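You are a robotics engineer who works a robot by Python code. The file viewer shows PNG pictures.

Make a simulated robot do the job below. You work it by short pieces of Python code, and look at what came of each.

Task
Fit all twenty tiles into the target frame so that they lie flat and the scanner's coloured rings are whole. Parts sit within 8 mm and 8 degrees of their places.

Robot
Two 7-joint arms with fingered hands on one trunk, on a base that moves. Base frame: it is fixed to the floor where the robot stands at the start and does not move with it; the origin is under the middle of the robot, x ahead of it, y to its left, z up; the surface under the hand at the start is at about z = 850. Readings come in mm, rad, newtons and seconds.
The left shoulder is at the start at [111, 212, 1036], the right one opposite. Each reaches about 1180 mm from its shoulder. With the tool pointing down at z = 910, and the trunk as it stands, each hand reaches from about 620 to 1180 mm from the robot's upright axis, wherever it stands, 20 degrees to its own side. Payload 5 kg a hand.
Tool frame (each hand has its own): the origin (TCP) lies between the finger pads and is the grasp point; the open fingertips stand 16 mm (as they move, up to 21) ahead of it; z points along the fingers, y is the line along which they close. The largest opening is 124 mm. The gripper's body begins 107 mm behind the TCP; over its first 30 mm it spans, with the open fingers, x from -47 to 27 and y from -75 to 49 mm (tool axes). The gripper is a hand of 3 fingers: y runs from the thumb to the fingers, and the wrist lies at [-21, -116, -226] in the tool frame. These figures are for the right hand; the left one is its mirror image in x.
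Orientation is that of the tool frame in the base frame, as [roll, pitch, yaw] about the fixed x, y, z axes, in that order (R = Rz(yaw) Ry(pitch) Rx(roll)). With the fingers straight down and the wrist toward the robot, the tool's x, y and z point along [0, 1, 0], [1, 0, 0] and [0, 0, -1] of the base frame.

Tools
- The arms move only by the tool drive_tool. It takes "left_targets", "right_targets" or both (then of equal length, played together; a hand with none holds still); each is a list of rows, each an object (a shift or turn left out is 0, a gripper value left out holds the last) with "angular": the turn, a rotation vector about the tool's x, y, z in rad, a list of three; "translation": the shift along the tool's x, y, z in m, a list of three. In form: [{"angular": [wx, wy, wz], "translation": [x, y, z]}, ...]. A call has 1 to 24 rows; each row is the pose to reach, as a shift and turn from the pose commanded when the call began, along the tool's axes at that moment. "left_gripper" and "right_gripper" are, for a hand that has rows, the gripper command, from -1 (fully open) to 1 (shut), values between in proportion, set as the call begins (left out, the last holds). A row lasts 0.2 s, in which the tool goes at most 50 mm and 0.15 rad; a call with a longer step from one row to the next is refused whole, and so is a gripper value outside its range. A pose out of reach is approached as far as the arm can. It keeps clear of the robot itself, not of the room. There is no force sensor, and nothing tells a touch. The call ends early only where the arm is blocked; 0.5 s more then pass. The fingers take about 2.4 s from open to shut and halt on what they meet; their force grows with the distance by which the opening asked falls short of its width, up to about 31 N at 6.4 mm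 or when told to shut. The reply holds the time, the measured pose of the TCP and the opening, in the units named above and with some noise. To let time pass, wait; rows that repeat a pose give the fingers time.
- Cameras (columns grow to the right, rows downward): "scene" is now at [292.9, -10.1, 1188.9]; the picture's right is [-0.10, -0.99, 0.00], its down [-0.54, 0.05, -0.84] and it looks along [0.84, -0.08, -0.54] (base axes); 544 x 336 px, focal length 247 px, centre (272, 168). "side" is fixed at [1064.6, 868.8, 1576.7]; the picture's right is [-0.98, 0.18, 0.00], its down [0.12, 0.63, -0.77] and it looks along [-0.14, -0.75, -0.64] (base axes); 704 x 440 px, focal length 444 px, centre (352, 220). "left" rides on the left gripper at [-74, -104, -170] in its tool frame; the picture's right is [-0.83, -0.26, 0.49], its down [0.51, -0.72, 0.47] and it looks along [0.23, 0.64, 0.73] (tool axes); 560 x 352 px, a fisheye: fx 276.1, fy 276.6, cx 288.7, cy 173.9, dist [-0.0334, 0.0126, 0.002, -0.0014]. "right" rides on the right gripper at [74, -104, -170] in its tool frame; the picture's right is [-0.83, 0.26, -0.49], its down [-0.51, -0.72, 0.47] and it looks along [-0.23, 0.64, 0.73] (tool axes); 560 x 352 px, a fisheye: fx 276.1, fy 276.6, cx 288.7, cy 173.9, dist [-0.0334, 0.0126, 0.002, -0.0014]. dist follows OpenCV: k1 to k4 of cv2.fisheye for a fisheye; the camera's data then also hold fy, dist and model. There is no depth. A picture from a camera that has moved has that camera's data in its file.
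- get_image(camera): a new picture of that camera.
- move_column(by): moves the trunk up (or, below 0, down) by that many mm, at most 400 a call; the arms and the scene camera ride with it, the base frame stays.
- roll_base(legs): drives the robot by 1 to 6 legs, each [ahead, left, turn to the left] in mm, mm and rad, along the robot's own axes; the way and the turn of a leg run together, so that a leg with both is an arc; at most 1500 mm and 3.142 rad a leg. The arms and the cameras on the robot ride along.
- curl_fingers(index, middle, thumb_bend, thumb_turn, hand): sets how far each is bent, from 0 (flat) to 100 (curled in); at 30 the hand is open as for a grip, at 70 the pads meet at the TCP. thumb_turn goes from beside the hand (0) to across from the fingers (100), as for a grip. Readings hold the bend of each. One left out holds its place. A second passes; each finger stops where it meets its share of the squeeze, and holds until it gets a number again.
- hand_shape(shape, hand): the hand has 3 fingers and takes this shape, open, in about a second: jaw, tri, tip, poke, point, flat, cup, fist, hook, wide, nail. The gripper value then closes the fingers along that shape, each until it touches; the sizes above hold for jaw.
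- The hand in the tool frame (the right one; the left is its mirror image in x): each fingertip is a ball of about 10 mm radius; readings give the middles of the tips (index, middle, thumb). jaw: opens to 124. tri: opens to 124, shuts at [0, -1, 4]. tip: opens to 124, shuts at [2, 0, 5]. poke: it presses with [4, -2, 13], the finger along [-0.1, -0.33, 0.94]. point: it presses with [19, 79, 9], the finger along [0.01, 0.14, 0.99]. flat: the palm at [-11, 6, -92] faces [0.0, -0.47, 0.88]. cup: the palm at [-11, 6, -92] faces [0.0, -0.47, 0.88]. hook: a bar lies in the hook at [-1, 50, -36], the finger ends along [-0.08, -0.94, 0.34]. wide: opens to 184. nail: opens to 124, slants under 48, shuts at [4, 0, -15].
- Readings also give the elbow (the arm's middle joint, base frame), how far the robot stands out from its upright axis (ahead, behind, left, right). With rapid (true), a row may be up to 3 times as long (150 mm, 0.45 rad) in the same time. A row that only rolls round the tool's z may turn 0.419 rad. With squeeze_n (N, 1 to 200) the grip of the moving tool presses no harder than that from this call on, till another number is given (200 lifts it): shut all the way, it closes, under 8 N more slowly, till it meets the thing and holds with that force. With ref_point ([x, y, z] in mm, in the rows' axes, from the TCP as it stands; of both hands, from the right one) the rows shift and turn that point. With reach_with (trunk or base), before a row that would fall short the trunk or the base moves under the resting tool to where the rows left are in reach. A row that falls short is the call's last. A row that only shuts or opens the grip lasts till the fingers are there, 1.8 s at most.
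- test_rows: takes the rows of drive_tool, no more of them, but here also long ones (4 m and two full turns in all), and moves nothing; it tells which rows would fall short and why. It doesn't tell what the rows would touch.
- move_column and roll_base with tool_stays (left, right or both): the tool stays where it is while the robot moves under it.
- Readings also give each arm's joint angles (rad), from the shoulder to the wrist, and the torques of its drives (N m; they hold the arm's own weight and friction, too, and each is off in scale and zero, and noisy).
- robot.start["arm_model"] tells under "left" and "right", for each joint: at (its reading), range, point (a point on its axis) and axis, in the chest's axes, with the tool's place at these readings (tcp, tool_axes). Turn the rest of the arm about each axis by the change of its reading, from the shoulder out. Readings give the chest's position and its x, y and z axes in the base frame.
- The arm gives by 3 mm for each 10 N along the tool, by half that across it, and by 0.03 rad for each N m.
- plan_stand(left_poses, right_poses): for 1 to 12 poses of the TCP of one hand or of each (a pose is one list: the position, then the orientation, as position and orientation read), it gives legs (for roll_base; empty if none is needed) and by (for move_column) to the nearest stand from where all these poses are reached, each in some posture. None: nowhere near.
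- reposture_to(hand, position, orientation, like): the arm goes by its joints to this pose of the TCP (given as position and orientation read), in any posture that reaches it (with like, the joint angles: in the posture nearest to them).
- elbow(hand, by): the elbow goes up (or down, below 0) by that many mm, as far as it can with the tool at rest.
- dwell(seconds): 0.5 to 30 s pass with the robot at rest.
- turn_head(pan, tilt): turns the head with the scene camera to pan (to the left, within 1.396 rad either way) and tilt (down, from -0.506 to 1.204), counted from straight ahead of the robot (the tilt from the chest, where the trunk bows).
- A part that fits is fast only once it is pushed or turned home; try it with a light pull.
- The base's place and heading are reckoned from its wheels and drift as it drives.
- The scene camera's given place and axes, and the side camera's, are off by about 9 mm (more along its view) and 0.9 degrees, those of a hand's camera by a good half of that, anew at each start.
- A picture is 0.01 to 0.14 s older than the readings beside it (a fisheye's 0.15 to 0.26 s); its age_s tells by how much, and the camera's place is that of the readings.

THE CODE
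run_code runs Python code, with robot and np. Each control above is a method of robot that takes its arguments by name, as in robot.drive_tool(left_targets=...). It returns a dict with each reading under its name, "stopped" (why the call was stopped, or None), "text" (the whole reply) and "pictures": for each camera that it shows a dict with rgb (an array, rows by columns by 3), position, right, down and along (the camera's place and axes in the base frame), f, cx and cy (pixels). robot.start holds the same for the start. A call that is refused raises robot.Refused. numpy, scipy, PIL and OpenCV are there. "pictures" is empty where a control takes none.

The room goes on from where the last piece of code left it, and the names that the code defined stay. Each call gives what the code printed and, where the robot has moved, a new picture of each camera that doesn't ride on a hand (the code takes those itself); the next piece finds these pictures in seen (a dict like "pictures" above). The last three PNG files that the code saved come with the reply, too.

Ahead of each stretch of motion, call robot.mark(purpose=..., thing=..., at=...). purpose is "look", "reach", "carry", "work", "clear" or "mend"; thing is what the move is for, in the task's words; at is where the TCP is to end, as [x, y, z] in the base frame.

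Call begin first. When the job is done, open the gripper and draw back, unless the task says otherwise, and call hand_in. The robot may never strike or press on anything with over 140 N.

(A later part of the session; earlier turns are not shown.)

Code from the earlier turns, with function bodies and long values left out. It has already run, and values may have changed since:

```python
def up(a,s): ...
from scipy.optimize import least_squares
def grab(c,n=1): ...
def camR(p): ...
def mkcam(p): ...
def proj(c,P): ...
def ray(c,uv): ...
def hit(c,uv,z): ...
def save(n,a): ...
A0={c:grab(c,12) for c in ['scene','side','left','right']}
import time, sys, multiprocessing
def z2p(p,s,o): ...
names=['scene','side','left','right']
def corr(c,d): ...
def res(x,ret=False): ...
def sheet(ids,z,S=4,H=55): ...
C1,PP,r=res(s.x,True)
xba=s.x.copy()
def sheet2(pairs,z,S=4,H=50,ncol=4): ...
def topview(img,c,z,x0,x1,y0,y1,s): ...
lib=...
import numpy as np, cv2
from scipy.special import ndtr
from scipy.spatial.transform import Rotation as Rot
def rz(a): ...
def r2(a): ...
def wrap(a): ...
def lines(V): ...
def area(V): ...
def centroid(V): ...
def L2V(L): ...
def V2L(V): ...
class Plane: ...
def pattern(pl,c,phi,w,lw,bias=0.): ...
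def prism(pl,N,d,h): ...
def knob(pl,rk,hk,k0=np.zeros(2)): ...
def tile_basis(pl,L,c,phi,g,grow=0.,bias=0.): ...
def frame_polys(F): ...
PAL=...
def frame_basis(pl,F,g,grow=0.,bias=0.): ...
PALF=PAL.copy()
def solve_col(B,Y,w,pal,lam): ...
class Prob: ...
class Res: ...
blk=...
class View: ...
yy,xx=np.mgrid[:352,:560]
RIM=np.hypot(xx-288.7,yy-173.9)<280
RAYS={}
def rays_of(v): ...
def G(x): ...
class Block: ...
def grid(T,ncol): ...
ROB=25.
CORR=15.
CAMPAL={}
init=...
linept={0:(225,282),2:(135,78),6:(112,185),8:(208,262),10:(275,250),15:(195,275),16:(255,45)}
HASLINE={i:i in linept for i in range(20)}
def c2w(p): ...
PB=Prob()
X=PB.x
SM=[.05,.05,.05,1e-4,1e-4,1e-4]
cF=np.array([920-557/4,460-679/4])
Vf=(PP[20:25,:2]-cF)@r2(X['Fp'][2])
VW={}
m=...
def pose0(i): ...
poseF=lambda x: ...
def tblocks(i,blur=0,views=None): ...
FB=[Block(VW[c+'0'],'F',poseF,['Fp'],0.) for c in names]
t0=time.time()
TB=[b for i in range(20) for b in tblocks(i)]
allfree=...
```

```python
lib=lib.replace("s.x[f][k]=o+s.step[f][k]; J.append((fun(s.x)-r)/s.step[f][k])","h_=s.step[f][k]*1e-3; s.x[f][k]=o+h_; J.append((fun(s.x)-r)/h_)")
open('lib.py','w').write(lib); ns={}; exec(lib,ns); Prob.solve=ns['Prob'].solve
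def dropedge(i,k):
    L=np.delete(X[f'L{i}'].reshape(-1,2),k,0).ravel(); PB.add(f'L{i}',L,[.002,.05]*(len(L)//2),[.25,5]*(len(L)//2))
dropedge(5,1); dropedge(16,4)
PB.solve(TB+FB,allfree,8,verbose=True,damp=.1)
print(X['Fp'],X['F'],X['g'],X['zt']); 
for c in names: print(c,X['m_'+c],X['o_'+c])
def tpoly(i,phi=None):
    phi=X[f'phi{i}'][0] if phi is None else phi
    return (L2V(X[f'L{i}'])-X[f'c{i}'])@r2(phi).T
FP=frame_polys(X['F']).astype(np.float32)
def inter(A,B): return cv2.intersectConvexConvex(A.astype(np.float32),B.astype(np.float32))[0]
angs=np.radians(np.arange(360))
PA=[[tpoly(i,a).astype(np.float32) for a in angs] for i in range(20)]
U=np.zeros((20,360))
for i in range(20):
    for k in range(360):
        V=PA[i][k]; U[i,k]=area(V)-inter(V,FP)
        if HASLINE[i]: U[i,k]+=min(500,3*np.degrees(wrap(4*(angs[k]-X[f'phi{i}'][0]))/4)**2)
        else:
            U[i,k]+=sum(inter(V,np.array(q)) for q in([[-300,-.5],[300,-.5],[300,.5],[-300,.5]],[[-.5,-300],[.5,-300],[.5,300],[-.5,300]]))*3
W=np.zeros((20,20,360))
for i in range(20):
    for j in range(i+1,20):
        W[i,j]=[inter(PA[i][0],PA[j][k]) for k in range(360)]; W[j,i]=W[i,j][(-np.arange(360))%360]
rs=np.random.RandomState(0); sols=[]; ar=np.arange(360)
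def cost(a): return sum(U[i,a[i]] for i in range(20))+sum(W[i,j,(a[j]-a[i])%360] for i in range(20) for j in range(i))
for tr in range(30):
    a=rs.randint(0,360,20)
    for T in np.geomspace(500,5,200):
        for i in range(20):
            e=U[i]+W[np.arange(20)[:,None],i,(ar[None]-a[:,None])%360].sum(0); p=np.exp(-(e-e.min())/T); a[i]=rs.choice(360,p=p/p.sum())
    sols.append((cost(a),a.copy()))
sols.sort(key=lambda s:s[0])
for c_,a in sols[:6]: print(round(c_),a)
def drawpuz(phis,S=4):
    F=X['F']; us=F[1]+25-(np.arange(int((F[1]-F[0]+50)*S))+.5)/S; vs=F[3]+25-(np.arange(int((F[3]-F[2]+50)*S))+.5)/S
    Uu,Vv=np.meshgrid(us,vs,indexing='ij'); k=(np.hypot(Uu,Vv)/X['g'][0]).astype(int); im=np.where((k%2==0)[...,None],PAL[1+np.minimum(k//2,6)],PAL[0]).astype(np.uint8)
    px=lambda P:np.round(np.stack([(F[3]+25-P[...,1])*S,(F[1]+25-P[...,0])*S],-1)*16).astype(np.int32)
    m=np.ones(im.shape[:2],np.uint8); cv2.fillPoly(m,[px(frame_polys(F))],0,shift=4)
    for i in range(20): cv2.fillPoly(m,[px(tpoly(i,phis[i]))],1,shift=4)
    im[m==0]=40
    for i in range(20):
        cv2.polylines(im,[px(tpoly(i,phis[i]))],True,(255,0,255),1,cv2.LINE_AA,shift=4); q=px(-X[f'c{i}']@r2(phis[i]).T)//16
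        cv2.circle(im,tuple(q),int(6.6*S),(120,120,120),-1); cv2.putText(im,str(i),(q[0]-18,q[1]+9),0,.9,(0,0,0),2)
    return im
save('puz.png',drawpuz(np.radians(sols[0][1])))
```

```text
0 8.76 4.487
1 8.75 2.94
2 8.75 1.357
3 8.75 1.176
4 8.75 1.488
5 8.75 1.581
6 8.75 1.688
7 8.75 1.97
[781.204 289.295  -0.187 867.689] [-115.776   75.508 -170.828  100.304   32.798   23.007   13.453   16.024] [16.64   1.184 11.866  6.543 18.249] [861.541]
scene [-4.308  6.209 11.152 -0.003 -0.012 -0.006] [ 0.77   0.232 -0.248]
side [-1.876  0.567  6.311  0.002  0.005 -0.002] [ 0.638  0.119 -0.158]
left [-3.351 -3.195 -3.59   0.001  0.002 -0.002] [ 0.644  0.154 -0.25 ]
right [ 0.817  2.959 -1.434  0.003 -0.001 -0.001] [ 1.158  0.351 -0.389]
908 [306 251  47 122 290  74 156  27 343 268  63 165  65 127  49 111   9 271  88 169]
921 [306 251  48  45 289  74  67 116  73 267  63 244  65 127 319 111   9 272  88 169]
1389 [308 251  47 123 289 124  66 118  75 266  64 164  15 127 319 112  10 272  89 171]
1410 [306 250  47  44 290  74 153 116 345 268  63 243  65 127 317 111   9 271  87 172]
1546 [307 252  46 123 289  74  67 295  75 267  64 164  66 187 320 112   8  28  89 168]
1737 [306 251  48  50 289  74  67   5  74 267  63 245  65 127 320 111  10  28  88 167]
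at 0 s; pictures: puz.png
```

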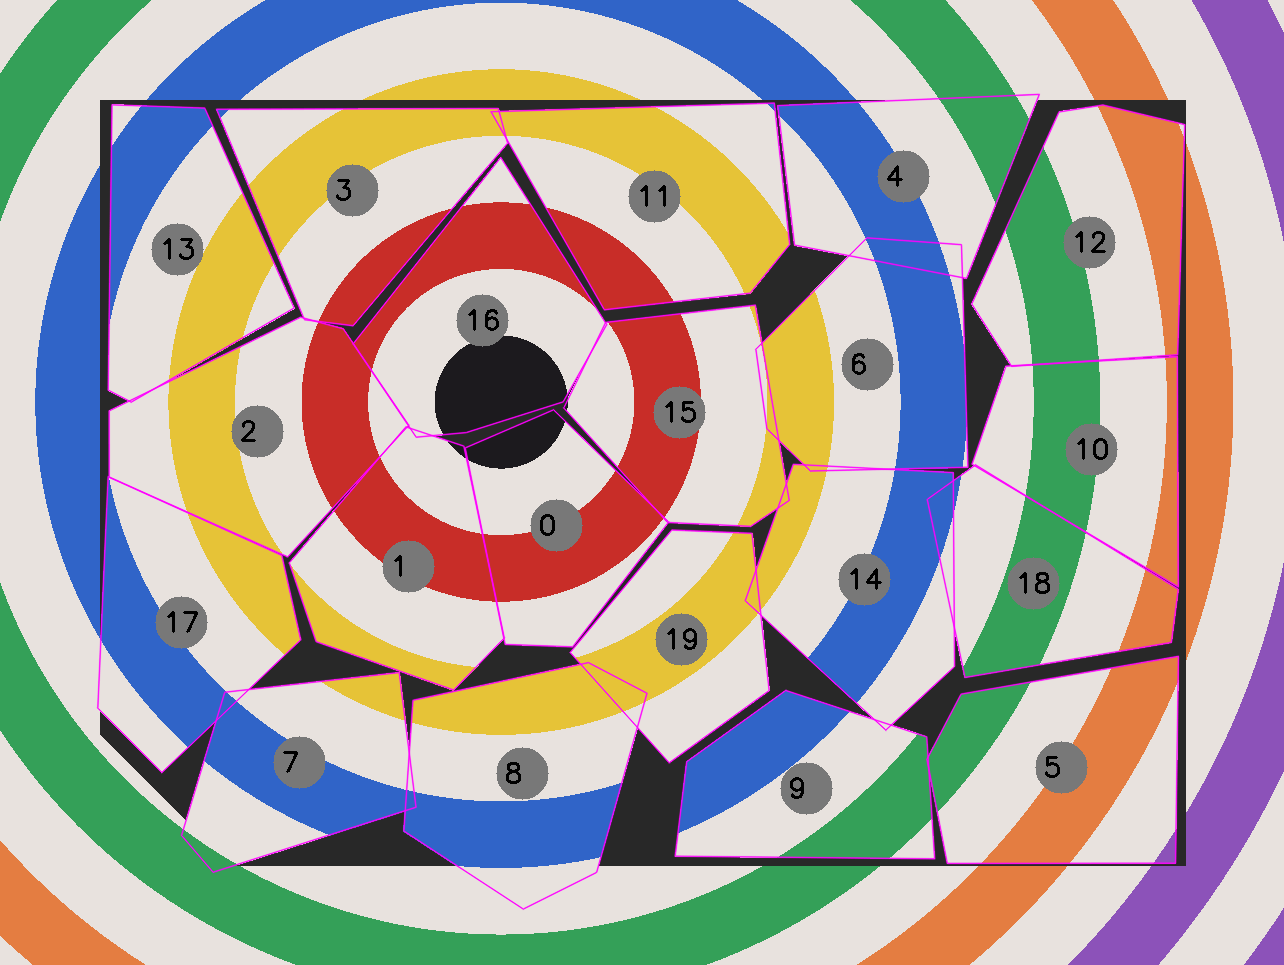

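```python
a=sols[0][1].copy(); a[[6,7,8,14]]=[67,116,73,319]
for it in range(10):
    for i in range(20):
        e=U[i]+W[np.arange(20)[:,None],i,(ar[None]-a[:,None])%360].sum(0); a[i]=e.argmin()
print(cost(a),a); abest=a.copy()
save('puz.png',drawpuz(np.radians(a)))
```

```text
75.58751616938117 [307 251  48 123 289  75  68 116  74 268  63 164  65 127 319 112   9 272  88 171]
at 0 s; pictures: puz.png
```

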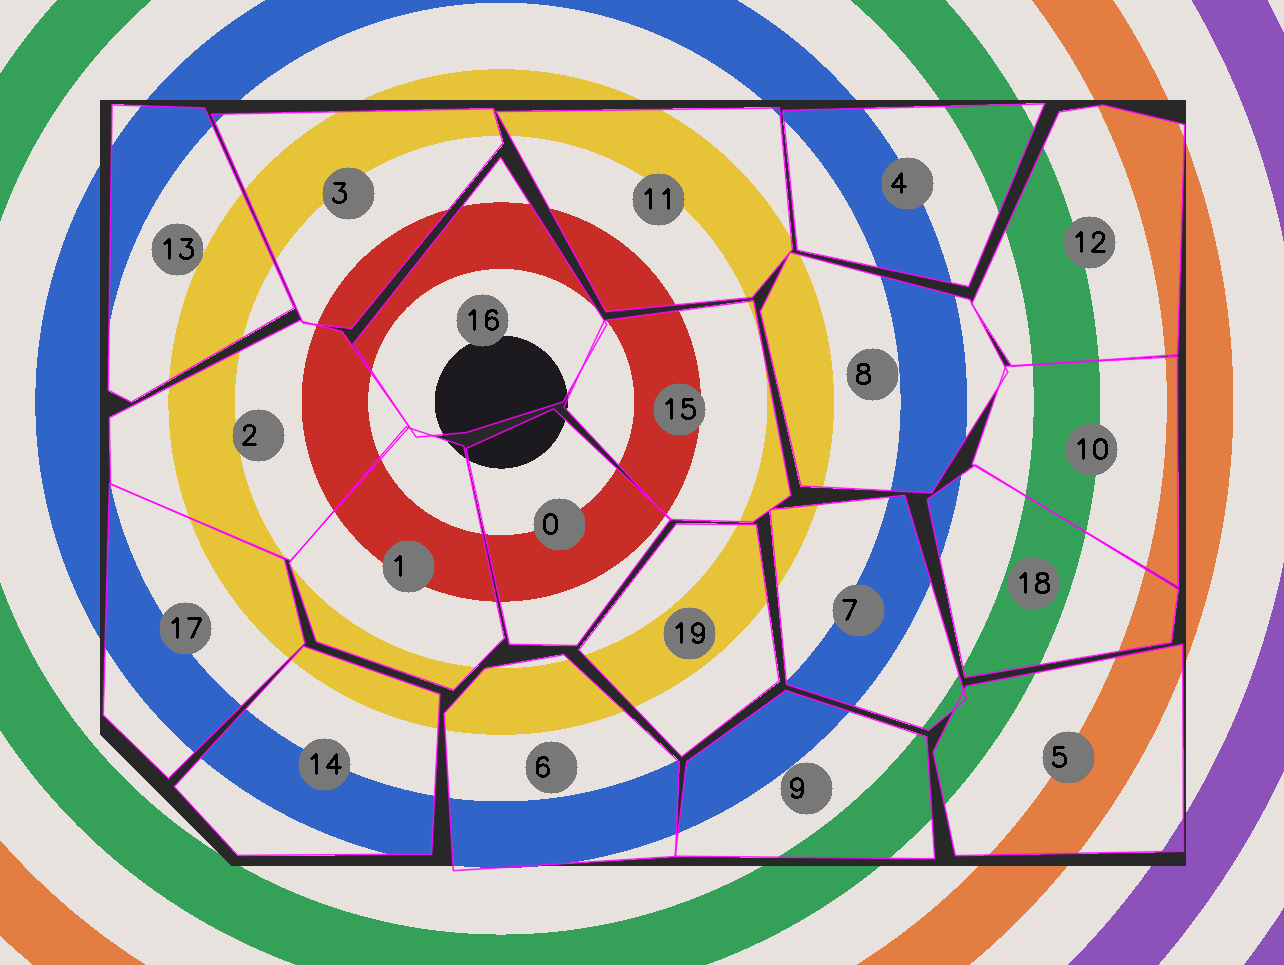

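```python
def clip(V,n,d,tags,tag):
    out=[];tg=[]; e=V@n-d
    for k in range(len(V)):
        k2=(k+1)%len(V)
        if e[k]<=0:
            out.append(V[k]); tg.append(tags[k])
            if e[k2]>0: out.append(V[k]+(V[k2]-V[k])*e[k]/(e[k]-e[k2])); tg.append(tag)
        elif e[k2]<=0: out.append(V[k]+(V[k2]-V[k])*e[k]/(e[k]-e[k2])); tg.append(tags[k])
    return np.array(out),tg
def vline(S,F,gap,i,j):
    if j>=100:
        N,d=lines(frame_polys(F)); return N[j-100],d[j-100]-gap[1]
    n=S[j]-S[i]; n=n/np.linalg.norm(n); return n,n@(S[i]+S[j])/2-gap[0]/2
def cell(S,F,gap,i):
    V=np.array([[-500,-500],[500,-500],[500,500],[-500,500.]]); tg=[-1]*4
    for j in list(range(100,105))+[j for j in range(20) if j!=i]:
        n,d=vline(S,F,gap,i,j); V,tg=clip(V,n,d,tg,j)
    return V,tg
def support(V,D): return (V@D.T).max(0)
DD=np.c_[np.cos(np.arange(36)*np.pi/18),np.sin(np.arange(36)*np.pi/18)]
ph0=np.radians(abest); K0=np.array([-X[f'c{i}']@r2(ph0[i]).T for i in range(20)])
def rv(z):
    S=z[:40].reshape(20,2); gap=z[40:42]; out=[]
    for i in range(20):
        q=z[42+3*i:45+3*i]; T=L2V(X[f'L{i}'])@r2(ph0[i]+q[2]).T+K0[i]+q[:2]
        out.append(support(T,DD)-support(cell(S,X['F'],gap,i)[0],DD)); out.append(q*[.3,.3,3])
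    return np.concatenate(out)
sv=least_squares(rv,np.r_[K0.ravel(),2,1.5,np.zeros(60)],loss='soft_l1',max_nfev=25)
print(np.std(sv.fun),sv.x[40:42]); print(sv.fun.reshape(20,-1).std(1)); print(sv.x[42:].reshape(20,3)*[1,1,57.3])
S0=sv.x[:40].reshape(20,2)
for i in range(20):
    V,tg=cell(S0,X['F'],sv.x[40:42],i); print(i,tg,np.linalg.norm(np.roll(V,-1,0)-V,axis=1).round(1),K0[i]+sv.x[42+3*i:44+3*i]-centroid(V))
```

```text
0.5335242653413714 [1.781 1.815]
[0.325 0.396 0.499 0.491 0.194 0.396 0.347 0.943 0.701 0.297 0.269 0.564 0.644 0.675 0.49  0.302 0.851 0.409 0.455 0.338]
[[-0.552  0.384 -1.238]
 [-0.632  0.652 -0.237]
 [ 0.235  1.786  0.697]
 [ 1.287  1.053 -0.383]
 [-0.229 -0.342 -1.598]
 [-1.494  1.193 -0.303]
 [ 1.203  0.461 -3.631]
 [ 0.054  0.049 -3.189]
 [-0.694  0.24   0.07 ]
 [-0.357 -0.208  0.3  ]
 [ 0.015 -0.257 -0.204]
 [ 0.073  0.135 -0.086]
 [ 1.789  0.084  0.802]
 [-0.766  1.267 -0.871]
 [-1.583 -0.353  0.712]
 [-0.267 -0.046  0.517]
 [ 1.513  0.884  0.024]
 [-3.232 -0.135  1.3  ]
 [-1.202  0.106  0.371]
 [-0.517 -0.628 -1.374]]
0 [1, 6, 19, 15, 16] [50.9 16.6 38.4 40.4 24.4] [ 0.728 -0.386]
1 [6, 0, 16, 2, 17, 14] [18.3 51.3 14.  44.6 20.8 34.2] [ 0.103 -1.031]
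2 [100, 17, 1, 16, 3, 13] [19.2 46.9 44.4 27.3 12.7 51.8] [0.673 0.355]
3 [2, 16, 11, 104, 13] [12.4 59.2  8.8 71.5 55.6] [0.167 0.594]
4 [104, 11, 8, 12] [65.4 35.1 43.4 50.1] [-0.179 -0.789]
5 [102, 103, 18, 7, 9] [58.  52.1 53.8 14.  30.6] [0.443 0.27 ]
6 [102, 9, 19, 0, 1, 14] [56.3 23.8 37.6 17.1 18.6 40.3] [1.224 0.468]
7 [5, 18, 8, 15, 19, 9] [13.6 46.9 30.2 10.2 40.8 37.2] [-0.508  0.972]
8 [4, 11, 15, 7, 18, 10, 12] [43.8 14.  49.  30.2 14.  26.9 18.9] [0.104 1.11 ]
9 [102, 5, 7, 19, 6] [65.5 30.2 37.4 30.7 23.6] [-0.131  0.268]
10 [103, 12, 8, 18] [57.9 41.8 26.3 59.9] [0.024 0.597]
11 [8, 4, 104, 3, 16, 15] [14.3 35.5 69.4  8.9 50.2 37. ] [-0.634  0.054]
12 [103, 104, 4, 8, 10] [60.1 30.6 51.2 18.7 41.9] [0.965 0.308]
13 [100, 2, 3, 104] [74.3 50.4 56.  23.2] [-1.005  0.786]
14 [101, 102, 6, 1, 17] [21.3 50.7 40.1 33.9 50.5] [-0.201  0.126]
15 [0, 19, 7, 8, 11, 16] [40.7 21.6 10.2 48.7 36.6 24.9] [0.282 2.022]
16 [1, 0, 15, 11, 3, 2] [14.5 25.1 25.1 49.3 58.3 27.3] [ 0.19  -0.164]
17 [100, 101, 14, 1, 2] [58.4 21.8 50.5 20.8 46.4] [-0.66   0.232]
18 [103, 10, 8, 7, 5] [11.9 61.1 13.4 46.5 53.7] [-0.253  0.753]
19 [7, 15, 0, 6, 9] [40.5 21.1 38.5 36.8 30.3] [0.087 0.267]
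at 0 s; pictures: none, as the robot has not moved
```

```python
PB.add('S',S0.ravel(),.05,30); PB.add('gap',sv.x[40:42],.02,1.5)
TG={}
def retopo(keep=True):
    S=X['S'].reshape(20,2)
    for i in range(20):
        V,tg=cell(S,X['F'],X['gap'],i); TG[i]=tg; k=-X[f'c{i}']
        L=V2L(V-k); PB.add(f'L{i}',L,[.002,.05]*len(V),[.5,10]*len(V))
for i in range(20):
    V,tg=cell(S0,X['F'],X['gap'],i); PB.add(f'c{i}',-centroid(V),.05,20)
    PB.add(f'p{i}',[*X[f'p{i}'][:2],wrap(-ph0[i]-sv.x[44+3*i])],[.05,.05,.001],[20,20,1]); PB.add(f'phi{i}',[0.],.001,0); HASLINE[i]=True
retopo()
SIGV=[.002,.05]; SIGK=[.5]
def vres(i):
    def f(x):
        S=x['S'].reshape(20,2); L=x[f'L{i}']; k=-x[f'c{i}']; out=[]
        for e,j in enumerate(TG[i]):
            n,d=vline(S,x['F'],x['gap'],i,j); out+=[wrap(L[2*e]-np.arctan2(n[1],n[0]))/SIGV[0],(L[2*e+1]-(d-n@k))/SIGV[1]]
        return np.r_[out,centroid(L2V(L))/SIGK[0]]
    return Res(['S','gap','F',f'L{i}',f'c{i}'],f)
VR=[vres(i) for i in range(20)]
allfree=['Fp','F','g','zt','S','gap']+[k+c for k in('m_','o_') for c in names]+[f'{k}{i}' for i in range(20) for k in('p','c','L')]
t0=time.time()
PB.solve(TB+FB,allfree,8,verbose=True,damp=.3,extra=VR); print(time.time()-t0)
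print(X['Fp'],X['F'],X['g'],X['zt'],X['gap']); 
for c in names: print(c,X['m_'+c],X['o_'+c])
print(np.mean([b.rms for b in TB if b.n]))
for i in range(20): print(i,X[f'p{i}']*[1,1,57.3],-X[f'c{i}'],centroid(L2V(X[f'L{i}'])),PB.sd(f'c{i}'),[round(b.rms,1) for b in TB if b.kind==i and b.n])
save('puz.png',drawpuz(np.zeros(20)))
```

```text
0 7.73 2.661
1 7.21 0.541
2 7.17 0.41
3 7.16 0.269
4 7.15 0.181
5 7.15 0.115
6 7.14 0.152
7 7.14 0.065
30.021173000335693
[781.033 289.602  -0.187 867.518] [-115.959   75.581 -171.034  100.412   34.686   22.915   13.547   15.866] [16.648  1.115 11.935  6.538 18.312] [861.32] [1.626 2.367]
scene [-4.437  6.547 10.839 -0.003 -0.012 -0.006] [ 0.77   0.25  -0.246]
side [-1.66   0.644  5.697  0.002  0.005 -0.002] [ 0.636  0.159 -0.149]
left [-3.49  -2.769 -3.698  0.001  0.002 -0.002] [ 0.645  0.202 -0.246]
right [ 0.898  3.058 -1.692  0.003 -0.001 -0.002] [ 1.151  0.366 -0.374]
8.826058863954803
0 [1152.664  436.485   53.324] [-31.063 -14.21 ] [-0.519  0.271] [0.248 0.203] [np.float64(10.0), np.float64(12.2), np.float64(8.8)]
1 [1218.383  263.95   109.381] [-41.509  23.495] [-0.417  0.427] [0.303 0.233] [np.float64(11.3), np.float64(11.7), np.float64(8.7)]
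2 [1103.514  315.396  -48.308] [-8.462 60.92 ] [-0.455  0.008] [0.163 0.29 ] [np.float64(10.0), np.float64(9.6), np.float64(10.2), np.float64(6.4)]
3 [1115.785  166.106 -122.541] [52.636 37.706] [ 0.041 -0.733] [0.289 0.273] [np.float64(9.1), np.float64(10.8), np.float64(9.9), np.float64(7.0)]
4 [1174.318   47.189   71.886] [  54.047 -101.746] [0.018 0.549] [0.318 0.48 ] [np.float64(10.9), np.float64(9.1), np.float64(8.4), np.float64(7.1)]
5 [1069.575   33.804  -74.37 ] [ -90.232 -140.651] [-0.243  0.229] [0.425 0.615] [np.float64(10.0), np.float64(9.1), np.float64(9.1), np.float64(6.4)]
6 [1122.687 -127.488  -67.467] [-91.219 -12.686] [-0.098 -0.234] [0.44  0.237] [np.float64(9.8), np.float64(10.4), np.float64(9.5), np.float64(6.8)]
7 [1131.793 -234.513 -115.753] [-51.444 -89.338] [ 0.448 -0.373] [0.356 0.466] [np.float64(8.7), np.float64(10.9), np.float64(10.2), np.float64(6.3)]
8 [1039.669 -318.236  -73.276] [  5.617 -92.956] [ 0.102 -0.367] [0.281 0.462] [np.float64(8.9), np.float64(9.8), np.float64(6.1)]
9 [989.07  404.218  91.568] [-96.246 -76.768] [ 0.006 -0.296] [0.43  0.365] [np.float64(9.1), np.float64(8.8), np.float64(8.7), np.float64(6.4)]
10 [959.288 310.011 -62.973] [ -11.313 -147.724] [ 0.018 -0.408] [0.144 0.635] [np.float64(8.5), np.float64(9.6), np.float64(8.2), np.float64(6.7)]
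11 [ 975.764  133.587 -163.824] [ 50.75  -39.406] [ 0.301 -0.437] [0.258 0.233] [np.float64(10.5), np.float64(10.3), np.float64(8.4), np.float64(6.6)]
12 [ 987.864 -110.025  -65.837] [  41.366 -146.634] [-0.76  -0.331] [0.305 0.642] [np.float64(8.9), np.float64(9.8), np.float64(10.2), np.float64(6.3)]
13 [ 921.709 -229.214 -126.394] [37.61  81.154] [-0.118 -0.448] [0.292 0.401] [np.float64(9.4), np.float64(9.1), np.float64(8.8), np.float64(7.2)]
14 [873.576 -36.229  40.326] [-91.465  42.932] [-0.078  0.062] [0.415 0.268] [np.float64(8.3), np.float64(10.2), np.float64(9.5), np.float64(5.3)]
15 [ 855.331 -325.571 -112.036] [ -1.849 -45.13 ] [-0.335 -1.468] [0.194 0.321] [np.float64(8.9), np.float64(9.8), np.float64(6.0)]
16 [ 799.559 -205.881   -9.189] [20.356  4.69 ] [ 0.667 -0.043] [0.213 0.169] [np.float64(9.3), np.float64(10.9), np.float64(7.9)]
17 [723.459  -7.008  86.976] [-58.229  77.798] [0.293 0.009] [0.291 0.358] [np.float64(9.3), np.float64(9.6), np.float64(9.3), np.float64(6.5)]
18 [634.316 -90.324 -87.965] [ -46.159 -132.979] [ 0.332 -0.731] [0.264 0.582] [np.float64(9.0), np.float64(9.6), np.float64(7.5)]
19 [ 642.758 -199.22  -170.546] [-58.152 -46.949] [-0.095 -0.415] [0.295 0.269] [np.float64(7.9), np.float64(7.7), np.float64(7.2)]
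at 0 s; pictures: puz.png
```

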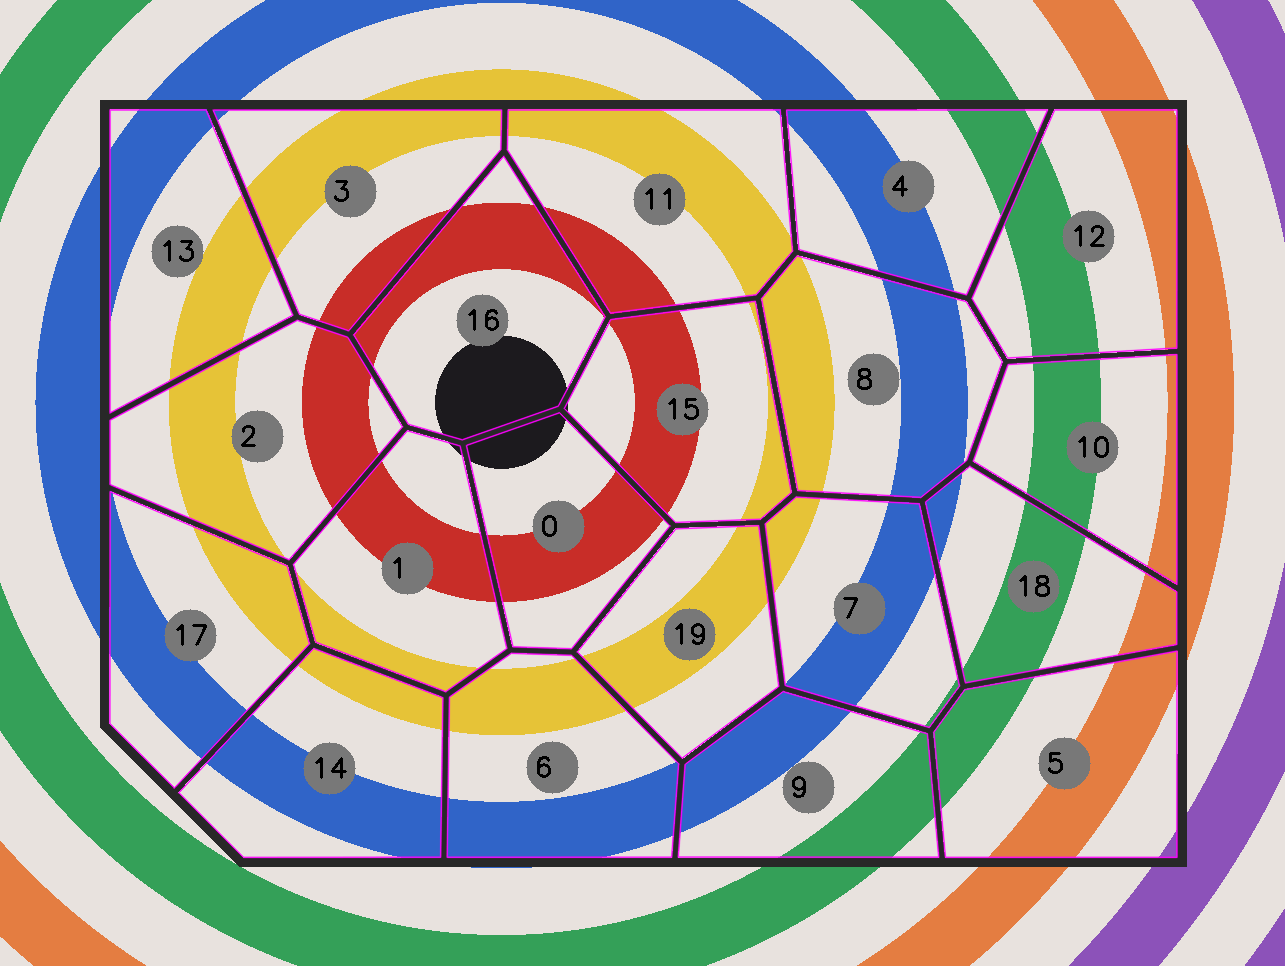

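```python
AM=robot.start['arm_model']; ST=robot.start
def fk(hand,q,chest=None):
    m=AM[hand]; R=np.eye(3); t=np.zeros(3); ax=[]; pt=[]
    for k in range(7):
        a=np.array(m['axis'][k]); a=a/np.linalg.norm(a); p=np.array(m['point'][k]); ax.append(R@a); pt.append(R@p+t)
        Rk=cv2.Rodrigues(a*(q[k]-m['at'][k]))[0]; t=R@(p-Rk@p)+t; R=R@Rk
    Rc,tc=chest if chest is not None else CH
    P=Rc@(R@np.array(m['tcp'])+t)+tc; Rt=Rc@R@np.array(m['tool_axes']).T
    return P,Rt,np.array(ax)@Rc.T,np.array(pt)@Rc.T+tc
def chest_of(r): return np.array(r['chest axes']).T,np.array(r['chest position'])
CH=chest_of(ST)
print(fk('left',ST['left_joint angles'])[:2],fk('left',ST['left_joint angles'])[3])
def Rdown(psi): return rz(psi)@np.array([[0,1,0],[1,0,0],[0,0,-1.]])
def ik(hand,P,R,q0,chest=None,n=40,mg=.03):
    lo,hi=np.array(AM[hand]['range']).T; lo=lo+mg; hi=hi-mg; q=np.clip(np.array(q0,float),lo,hi)
    for it in range(n):
        p,Rt,ax,pt=fk(hand,q,chest); e=np.r_[(P-p)/300,cv2.Rodrigues(R@Rt.T)[0].ravel()]
        if np.abs(e).max()<1.5e-3: return q,True
        J=np.r_[np.cross(ax,p-pt).T/300,ax.T]; act=np.ones(7)
        e=e*min(1,.4/np.linalg.norm(e))
        for k in range(3):
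            Ja=J*act; dq=Ja.T@np.linalg.solve(Ja@Ja.T+1e-3*np.eye(6),e); bad=((q<=lo)&(dq<0))|((q>=hi)&(dq>0))
            if not bad.any(): break
            act[bad]=0
        q=np.clip(q+dq,lo,hi)
    return q,False
def yawrange(hand,P,chest=None,q0=None):
    q0=ST[hand+'_joint angles'] if q0 is None else q0
    for p0 in [0,-20,20,-40,40,-60,60]:
        q,ok=ik(hand,P,Rdown(np.radians(p0)),q0,chest,80)
        if ok: break
    else: return None
    out=[]
    for sg in(-1,1):
        qq=q; p=p0
        while abs(p)<250:
            q2,ok=ik(hand,P,Rdown(np.radians(p+sg*10)),qq,chest,25)
            if not ok: break
            qq=q2; p+=sg*10
        out.append(p)
    return out
def slot(i): return X['Fp'][:2]+r2(X['Fp'][2])@(-X[f'c{i}'])
for i in range(20):
    dl=np.degrees(wrap(X['Fp'][2]-X[f'p{i}'][2])); p=np.r_[X[f'p{i}'][:2],880]; s_=np.r_[slot(i),885]
    print(i,p[:2].round(),s_[:2].round(),'turn',round(dl),'L',yawrange('left',p),yawrange('left',s_),'R',yawrange('right',p),yawrange('right',s_))
```

```text
(array([ 730.839,  393.26 , 1090.469]), array([[ 0.   ,  1.   ,  0.   ],
       [ 1.   , -0.   ,  0.002],
       [ 0.002,  0.   , -1.   ]])) [[ 110.016  126.2   1035.404]
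 [ 110.016  210.    1035.404]
 [ 195.842  319.982 1001.65 ]
 [ 416.74   569.232  951.372]
 [ 498.056  536.222 1067.781]
 [ 614.997  414.206 1316.007]
 [ 648.097  414.334 1272.072]]
0 [1153.  436.] [748. 281.] turn -64 L None [-210, 130] R None [-80, 60]
1 [1218.  264.] [745. 320.] turn -120 L None [-200, 130] R None [-60, 60]
2 [1104.  315.] [784. 351.] turn 38 L [-20, 60] [-190, 140] R None [-40, 60]
3 [1116.  166.] [840. 317.] turn 112 L [-30, 40] [-180, 150] R None [-40, 50]
4 [1174.   47.] [815. 180.] turn -83 L None [-200, 130] R None [-110, 50]
5 [1070.   34.] [666. 168.] turn 64 L [-50, 50] [-230, 100] R [-40, 20] [-250, 70]
6 [1123. -127.] [689. 294.] turn 57 L None [-210, 120] R [-30, 10] [-80, 70]
7 [1132. -235.] [714. 211.] turn 105 L None [-220, 120] R [-40, 0] [-250, 70]
8 [1040. -318.] [769. 197.] turn 63 L None [-210, 130] R [-90, 10] [-120, 60]
9 [989. 404.] [672. 232.] turn -102 L [-70, 110] [-220, 110] R None [-250, 70]
10 [959. 310.] [743. 147.] turn 52 L [-100, 130] [-220, 120] R [-10, 40] [-250, 60]
11 [976. 134.] [824. 241.] turn 153 L [-100, 110] [-200, 140] R [-60, 40] [-80, 50]
12 [ 988. -110.] [794. 138.] turn 55 L [-80, 60] [-210, 130] R [-100, 30] [-250, 60]
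13 [ 922. -229.] [833. 362.] turn 116 L [-100, 60] [-180, 150] R [-140, 20] [-20, 50]
14 [874. -36.] [699. 349.] turn -51 L [-160, 130] [-210, 120] R [-140, 40] [-50, 70]
15 [ 855. -326.] [771. 246.] turn 101 L [-110, 40] [-210, 130] R [-250, 20] [-90, 60]
16 [ 800. -206.] [802. 290.] turn -2 L [-170, 100] [-200, 140] R [-250, 30] [-60, 60]
17 [723.  -7.] [738. 377.] turn -98 L [-230, 110] [-200, 140] R [-250, 50] [-30, 60]
18 [634. -90.] [711. 167.] turn 77 L [-250, 90] [-220, 110] R [-250, 60] [-250, 60]
19 [ 643. -199.] [715. 254.] turn 160 L [-250, 100] [-210, 120] R [-250, 40] [-100, 70]
at 0 s; pictures: none, as the robot has not moved
```

```python
def chest_at(dx,dy,dth): return rz(dth)@CH[0],rz(dth)@CH[1]+[dx,dy,0]
t0=time.time()
for dx,dy,dth in [(100,-100,0),(130,-150,0),(130,-200,0),(80,-130,-.18),(160,-120,0)]:
    ch=chest_at(dx,dy,dth); print((dx,dy,dth),'shoulder',fk('left',ST['left_joint angles'],ch)[3][1].round())
    print('  tiles',{i:yawrange('left',np.r_[X[f'p{i}'][:2],880],ch) for i in [0,1,4,7,8,15,18,19]})
    print('  slots',{i:(yawrange('left',np.r_[slot(i),885],ch),yawrange('left',np.r_[slot(i),940],ch)) for i in [5,9,14,13,12]})
print(time.time()-t0)
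poses=[[*X[f'p{i}'][:2],880,np.pi,0,np.pi/2] for i in [0,1,4,7,8,15,18,19]]+[[*slot(i),885,np.pi,0,np.pi/2] for i in [5,14,13,12]]
print(robot.plan_stand(left_poses=[[float(v) for v in p] for p in poses])['text'])
cs=VW['side0'].camera(X)
print(hit(cs,np.array([[531,330],[555,375]]),0), hit(cs,np.array([[533,255],[566,300]]),500), hit(cs,np.array([[460,140],[566,430]]),850))
```

```text
(100, -100, 0) shoulder [ 210.  110. 1035.]
  tiles {0: [-10, 70], 1: [-10, 40], 4: [-50, 70], 7: [-60, 40], 8: [-90, 50], 15: [-190, 110], 18: [10, 70], 19: [-250, 70]}
  slots {5: ([-230, -10], [-220, 80]), 9: ([-220, 100], [-190, 70]), 14: ([-180, 90], [-150, 70]), 13: ([-190, 140], [-180, 130]), 12: ([-220, 110], [-220, 110])}
(130, -150, 0) shoulder [ 240.   60. 1035.]
  tiles {0: [-20, 80], 1: [-20, 60], 4: [-70, 80], 7: [-80, 60], 8: [-110, 80], 15: [-230, 120], 18: [50, 60], 19: [-250, 60]}
  slots {5: ([-230, -20], [-190, -10]), 9: ([-200, 10], [-170, 60]), 14: ([-160, 150], [-140, 60]), 13: ([-180, 140], [-160, 100]), 12: ([-220, 110], [-210, 110])}
(130, -200, 0) shoulder [ 240.   10. 1035.]
  tiles {0: [0, 70], 1: [-10, 60], 4: [-60, 90], 7: [-80, 70], 8: [-120, 100], 15: [-230, 120], 18: [60, 70], 19: [20, 60]}
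  slots {5: ([-210, 0], [-170, 10]), 9: ([-170, 70], [-150, 60]), 14: ([-190, 160], [-130, 160]), 13: ([-170, 150], [-150, 100]), 12: ([-210, 120], [-210, 100])}
(80, -130, -0.18) shoulder [ 226.   57. 1035.]
  tiles {0: [-10, 70], 1: [-10, 50], 4: [-60, 80], 7: [-70, 60], 8: [-110, 80], 15: [-220, 120], 18: [40, 70], 19: [-250, 70]}
  slots {5: ([-200, -10], [-170, 0]), 9: ([-220, 130], [-150, 130]), 14: ([-200, 70], [-190, 60]), 13: ([-160, 100], [-130, 80]), 12: ([-220, 110], [-190, 80])}
(160, -120, 0) shoulder [ 270.   90. 1035.]
  tiles {0: [-40, 100], 1: [-40, 80], 4: [-80, 100], 7: [-90, 70], 8: [-120, 80], 15: [-230, 110], 18: [50, 60], 19: [-10, 60]}
  slots {5: ([-240, -40], [-210, -30]), 9: ([-210, -20], [-180, -10]), 14: ([-160, 140], [-140, 150]), 13: ([-190, 140], [-160, 90]), 12: ([-230, 100], [-220, 110])}
5.925586223602295
legs: [[150.0, -150.0, 0.0]]
by: -200.0
[[  96.457 -127.268    0.   ]
 [ 106.872   85.088    0.   ]] [[246.56  -98.752 500.   ]
 [243.01  103.692 500.   ]] [[ 487.103 -316.964  850.   ]
 [ 659.223  599.886  850.   ]]
at 0 s; pictures: scene, side
```

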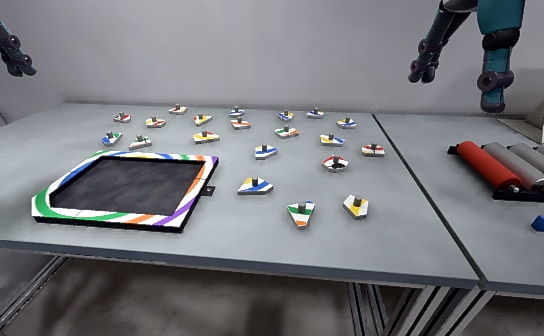

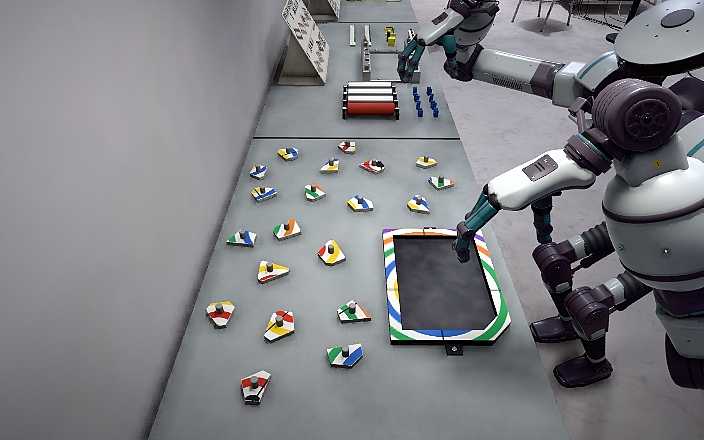

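```python
mot=r'''
def Rof(r): return Rot.from_euler('xyz',r['left_orientation']).as_matrix()
def yawof(R): return np.arctan2(R[1,1],R[0,1])
def sstep(t,a,b): u=np.clip((t-a)/(b-a),0,1); return u*u*(3-2*u)
def trap(t,a,b,r):
    T=b-a; r=min(r,T/2); u=np.clip(t-a,0,T); v=1/(T-r)
    return np.where(u<r,.5*v*u*u/r,np.where(u>T-r,1-.5*v*(T-u)**2/r,v*(u-r/2)))
def arc(P0,y0,P1,y1,zc,up=3.,dn=3.,h0=1.6,h1=1.6):
    P0=np.array(P0,float); P1=np.array(P1,float); D=np.linalg.norm((P1-P0)[:2])
    if abs(zc-P0[2])<6: h0=0
    if abs(zc-P1[2])<6: h1=0
    for n in range(3,60):
        t=np.arange(n+1.); 
        if n-h1-h0<2: continue
        h=trap(t,h0,n-h1,2.2); hy=trap(t,h0*.6,n-h1,1.8)
        P=P0+(P1-P0)*h[:,None]; P[:,2]=P0[2]+(zc-P0[2])*sstep(t,0,min(up,n))+(P1[2]-zc)*sstep(t,max(n-dn,0),n); y=y0+(y1-y0)*hy
        if np.linalg.norm(np.diff(P,axis=0),axis=1).max()<48 and np.abs(np.diff(y)).max()<.147: break
    return list(zip(P[1:],y[1:]))
def torows(path):
    out=[]
    for P,y in path:
        R=Rdown(y) if np.ndim(y)==0 else y
        out.append({'translation':[float(v) for v in CMD['R'].T@(P-CMD['P'])/1000],'angular':[float(v) for v in Rot.from_matrix(CMD['R'].T@R).as_rotvec()]})
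    return out
def test(path): return robot.test_rows(left_targets=torows(path))['text']
def drive(path,grip=None,**kw):
    global LAST
    while len(path):
        n=len(path) if len(path)<=24 else len(path)-6 if len(path)<=30 else 24
        part,path=path[:n],path[n:]
        if grip is not None: kw['left_gripper']=float(grip)
        r=robot.drive_tool(left_targets=torows(part),**kw); LAST=r; LOG.append({k:v for k,v in r.items() if k!='pictures'})
        P,y=part[-1]; CMD['P']=np.array(P,float); CMD['R']=Rdown(y) if np.ndim(y)==0 else y; CMD['y']=y if np.ndim(y)==0 else CMD['y']+wrap(yawof(y)-CMD['y'])
        e=np.array(r['left_position'])-CMD['P']; er=Rot.from_matrix(Rof(r)@CMD['R'].T).as_rotvec()
        print(f"t={r['clock']} rows={len(part)} at {np.round(CMD['P'],1)} yaw {np.degrees(CMD['y']):.1f} err {np.round(e,1)} {np.round(er,3)} open {r['left_opening']}")
        if r['stopped'] or np.linalg.norm(e)>6: print(r['text']); raise RuntimeError('stopped: '+str(r['stopped']))
    return r
def snap(name,n=3,cam='left'):
    time.sleep(.35); p=grab(cam,n); v=View(name,p,cam,.7 if cam in('side','scene') else 0); VW[name]=v; v.read=LAST
    PB.add('v_'+name,np.zeros(6),SM,[.4,.4,.4,.0015,.0015,.0015] if cam=='left' else [.3,.3,.3,.001,.001,.001]); return v
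def mark(purpose,thing,at): robot.mark(purpose=purpose,thing=thing,at=[float(round(v,1)) for v in at])
'''
open('mot.py','w').write(mot); exec(mot)
LOG=[]; LAST=ST
CMD=dict(P=np.array(ST['left_position']),R=Rof(ST),y=0.)
rad=np.radians
P5=np.r_[X['p5'][:2],935]
path=arc(CMD['P'],0,P5,rad(-30),CMD['P'][2],dn=11,h1=0)
path=arc(CMD['P'],0,P5,rad(-30),CMD['P'][2]-.1,dn=len(path),h1=0)
for P,y in path: print(P.round(),round(np.degrees(y)))
print(test(path))
print(test([(P5,rad(-30)),(P5-[0,0,55],rad(-30)),(P5+[0,0,10],rad(-30)),(np.r_[slot(5),945],rad(34)),(np.r_[slot(5),885],rad(34))]))
```

```text
[ 739.  388. 1089.] -1
[ 758.  367. 1082.] -3
[ 786.  337. 1072.] -5
[ 815.  306. 1060.] -8
[ 844.  275. 1045.] -10
[ 872.  245. 1029.] -13
[ 901.  214. 1013.] -15
[929. 184. 996.] -17
[958. 153. 980.] -20
[987. 122. 966.] -22
[1015.   92.  953.] -25
[1044.   62.  944.] -27
[1063.   41.  937.] -29
[1070.   34.  935.] -30
every row is in reach
left fingertips at the last pose, as now bent (base frame): [[1126.0, -9.0, 930.0], [1138.0, 12.0, 929.0], [1006.0, 70.0, 933.0]]
every row is in reach
left fingertips at the last pose, as now bent (base frame): [[729.0, 200.0, 881.0], [715.0, 221.0, 880.0], [606.0, 128.0, 883.0]]
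at 0 s; pictures: scene, side
```

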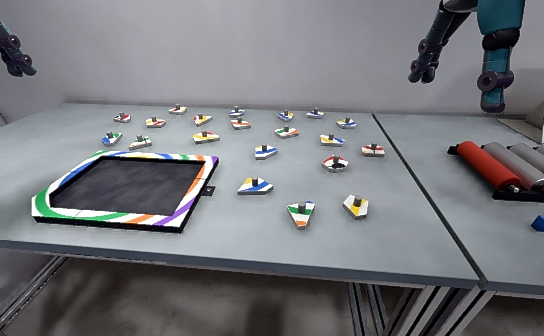

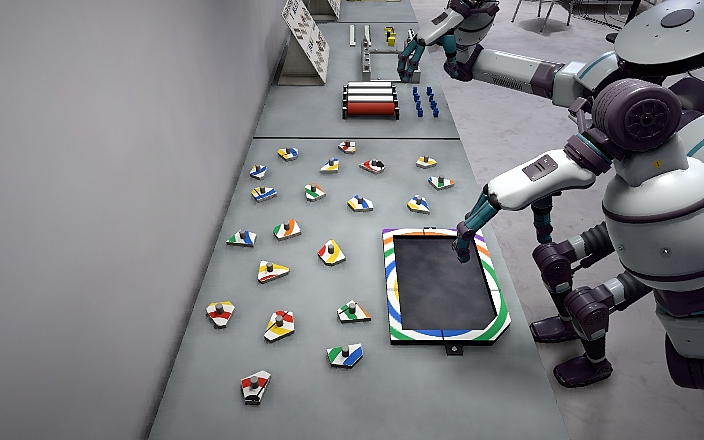

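```python
mark('reach','tile 5 (near right corner)',P5)
r=drive(path,grip=0.52)
print(r['text'])
v=snap('h5'); save('s0.png',up(v.raw,3))
```

```text
t=3.3 rows=14 at [1069.6   33.8  935. ] yaw -30.0 err [ 0.5 -0.7 -1.5] [0.001 0.005 0.001] open 28.2
clock: 3.3
left_position: [1070.1, 33.1, 933.5]
left_orientation: [-3.137, 0.002, 1.048]
left_opening: 28.2
left_shape: jaw
left_bend: [61.0, 60.0, 61.0, 100.0]
left_fingertips: [[-7.6, 24.1, 5.1], [16.3, 25.0, 4.6], [0.7, -26.5, 3.5]]
left_joint angles: [2.161, 0.147, -0.855, 0.723, 1.019, -1.304, -0.096]
left_joint torques: [73.81, -3.17, 6.61, 10.75, 0.33, 1.18, -0.2]
left_elbow: [588.2, 255.0, 1020.5]
right_position: [630.0, -288.0, 1087.3]
right_orientation: [3.141, 0.001, 1.571]
right_opening: 123.7
right_shape: jaw
right_bend: [30.0, 30.0, 30.0, 97.0]
right_fingertips: [[8.6, 70.7, 4.4], [-15.9, 72.2, 5.3], [-0.4, -71.6, 1.3]]
right_joint angles: [2.021, 0.986, -0.555, 2.155, -1.833, 1.993, -2.264]
right_joint torques: [36.51, 4.39, 7.96, -4.49, -0.59, -1.48, -0.04]
right_elbow: [388.8, -603.0, 1000.7]
left joints allow a turn about the tool's z of: [0.349, -1.396]
trunk travel left (down, up): [-225.0, 338.0]
robot x, y, heading: [-0.3, -1.8, 0.005]
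stands out: [1147.0, 302.0, 350.0, 697.0]
chest position: [94.3, -1.7, 1048.0]
chest axes: [[0.7809, 0.0001, -0.6247], [-0.0001, 1.0, 0.0], [0.6247, 0.0, 0.7809]]
head pan, tilt: [-0.101, 0.571]
at 3 s; pictures: scene, side, s0.png
```

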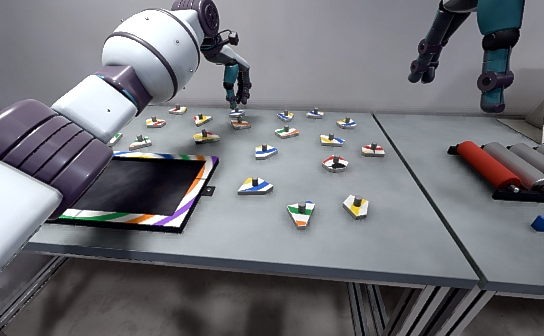

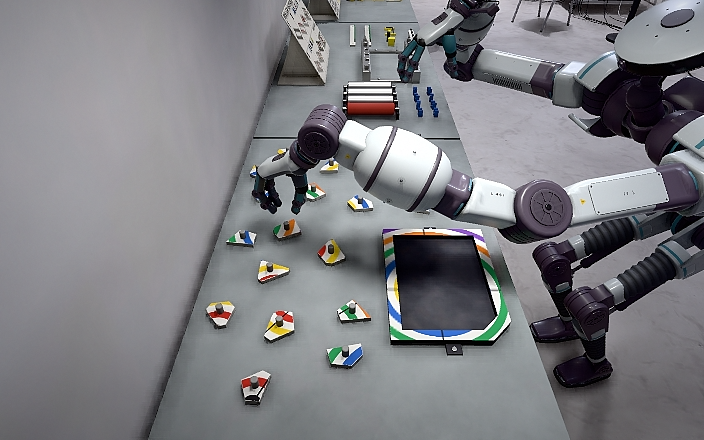

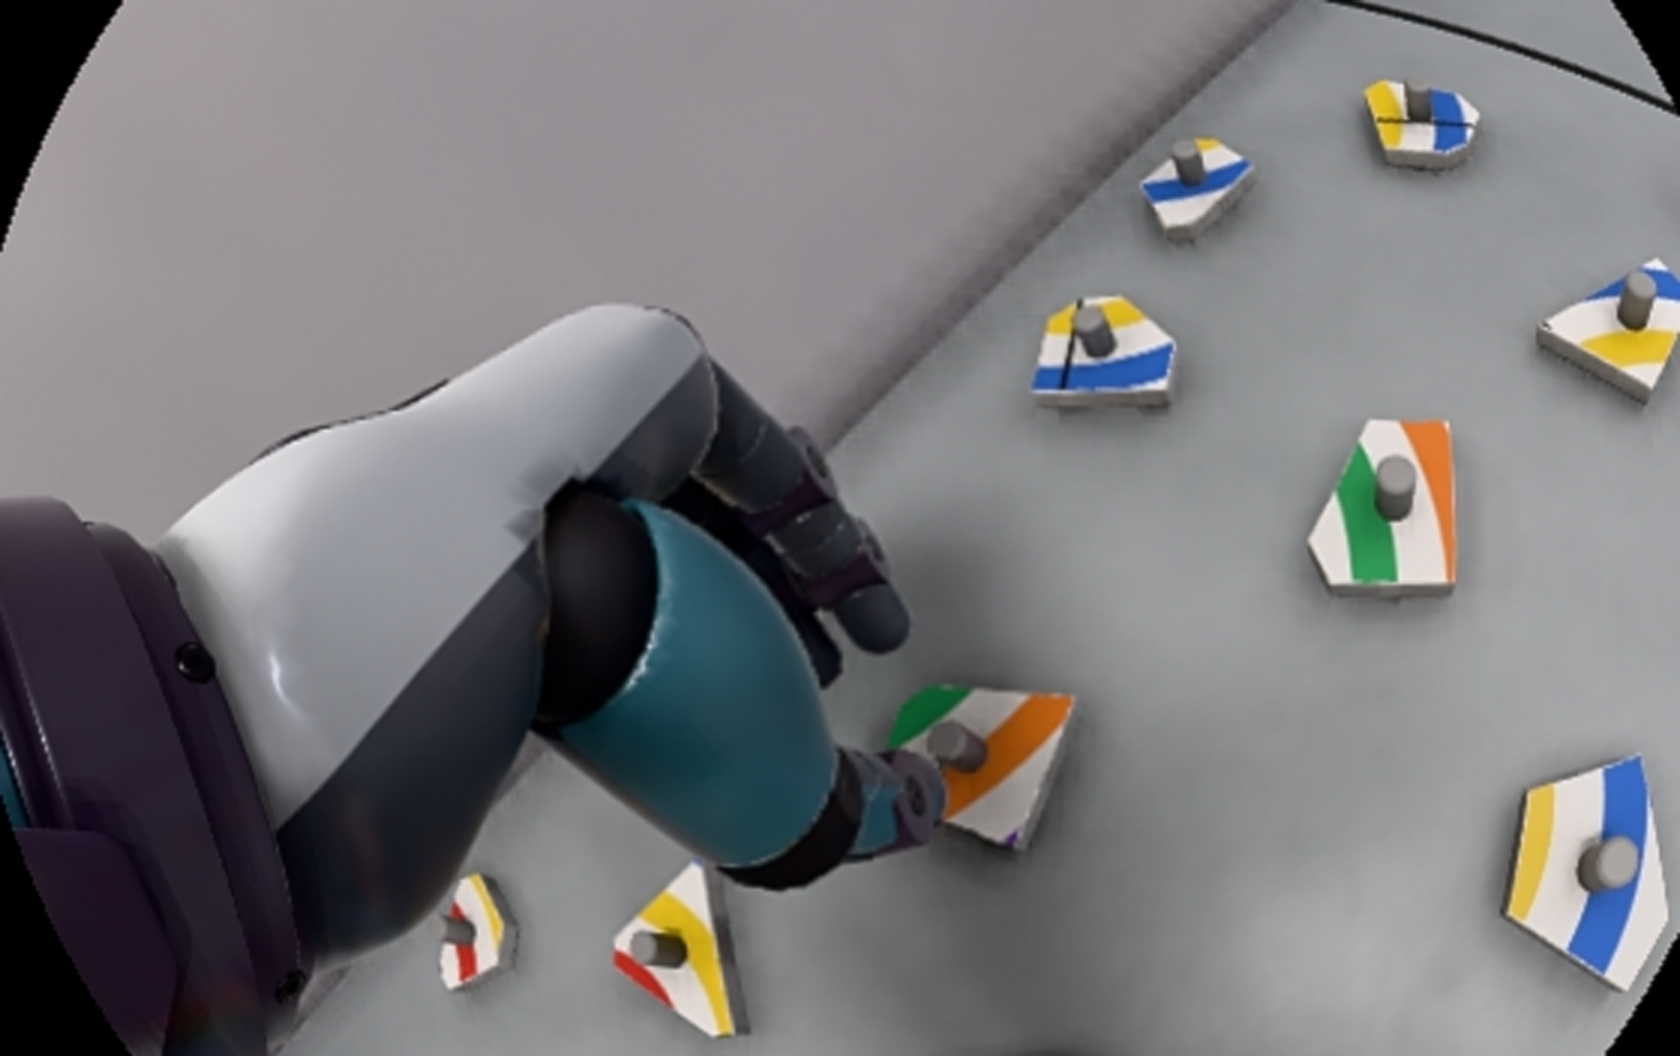

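```python
def pmask(poly,s=3):
    m=np.ones((352,560),np.uint8); cv2.fillPoly(m,[np.round(np.array(poly)/s*16-8).astype(np.int32)],0,shift=4); return m>0
MOPEN=pmask([(0,490),(90,510),(160,530),(280,435),(440,370),(590,295),(670,300),(725,355),(775,420),(810,420),(845,500),(890,560),(918,620),(905,655),(860,662),(845,690),(845,735),(935,748),(953,790),(950,830),(925,858),(850,870),(800,898),(730,890),(690,865),(535,745),(450,905),(380,958),(320,980),(280,1056),(0,1056)])
v.mask&=MOPEN
def visblocks(v,ids,blur=0.,minpx=250,nmax=2500):
    out=[]
    for i in ids:
        b=Block(v,i,pose0(i),[f'p{i}','zt'],blur,nmax=nmax)
        if b.select(X) and b.n>minpx and (b.basis(X)[1][0]<0).sum()>minpx*.4: out.append(b)
    return out
for bl in (3.,1.5,0.):
    hb=visblocks(v,range(20),bl); PB.prior['v_h5']=(np.zeros(6),np.array([5,5,5,.01,.01,.01])); print(PB.solve(hb,['v_h5'],5),X['v_h5'])
PB.prior['v_h5']=(np.zeros(6),np.array([.4,.4,.4,.0015,.0015,.0015]))
HB=list(hb)
PB.prior['v_left0']=(np.zeros(6),np.array([.4,.4,.4,.0015,.0015,.0015]))
PB.solve(TB+FB+HB,allfree+['v_h5','v_left0'],6,verbose=True,damp=.3,extra=VR)
print(X['Fp'],X['F'],X['g'],X['zt'],X['gap'],X['v_h5'],X['v_left0']); 
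for c in names: print(c,X['m_'+c],X['o_'+c])
print(PB.sd('m_left'),PB.sd('zt'),X['p5'],PB.sd('p5'))
save('s0.png',grid([b.show(X,260) for b in hb],3))
```

```text
6.263492948046315 [-1.451  2.361 -1.871 -0.003  0.002 -0.005]
7.16992157397963 [-1.533  2.286 -2.005 -0.004  0.002 -0.005]
9.981988377577952 [-1.608  2.016 -1.974 -0.005  0.002 -0.005]
0 7.38 3.424
1 7.36 1.404
2 7.36 0.551
3 7.36 0.241
4 7.36 0.226
5 7.36 0.182
[780.397 290.509  -0.188 865.599] [-116.581   76.065 -172.009  100.958   35.013   23.146   13.556   15.983] [16.743  1.157 12.213  6.707 18.479] [859.41] [1.389 2.446] [-0.184 -0.085 -0.227 -0.002  0.001 -0.002] [ 0.107  0.065  0.182  0.002 -0.001  0.002]
scene [-3.826  8.686  7.604 -0.003 -0.011 -0.006] [ 0.771  0.22  -0.247]
side [-2.324  1.144  0.273  0.002  0.006 -0.001] [ 0.635  0.126 -0.143]
left [-4.307 -1.058 -4.998  0.     0.003 -0.004] [ 0.646  0.186 -0.3  ]
right [ 1.873  5.652 -3.676  0.002  0.    -0.001] [ 1.15   0.337 -0.37 ]
[1.72  1.614 2.037 0.001 0.001 0.002] [2.231] [1070.478   32.862   -1.299] [1.895 1.795 0.003]
at 3 s; pictures: s0.png
```

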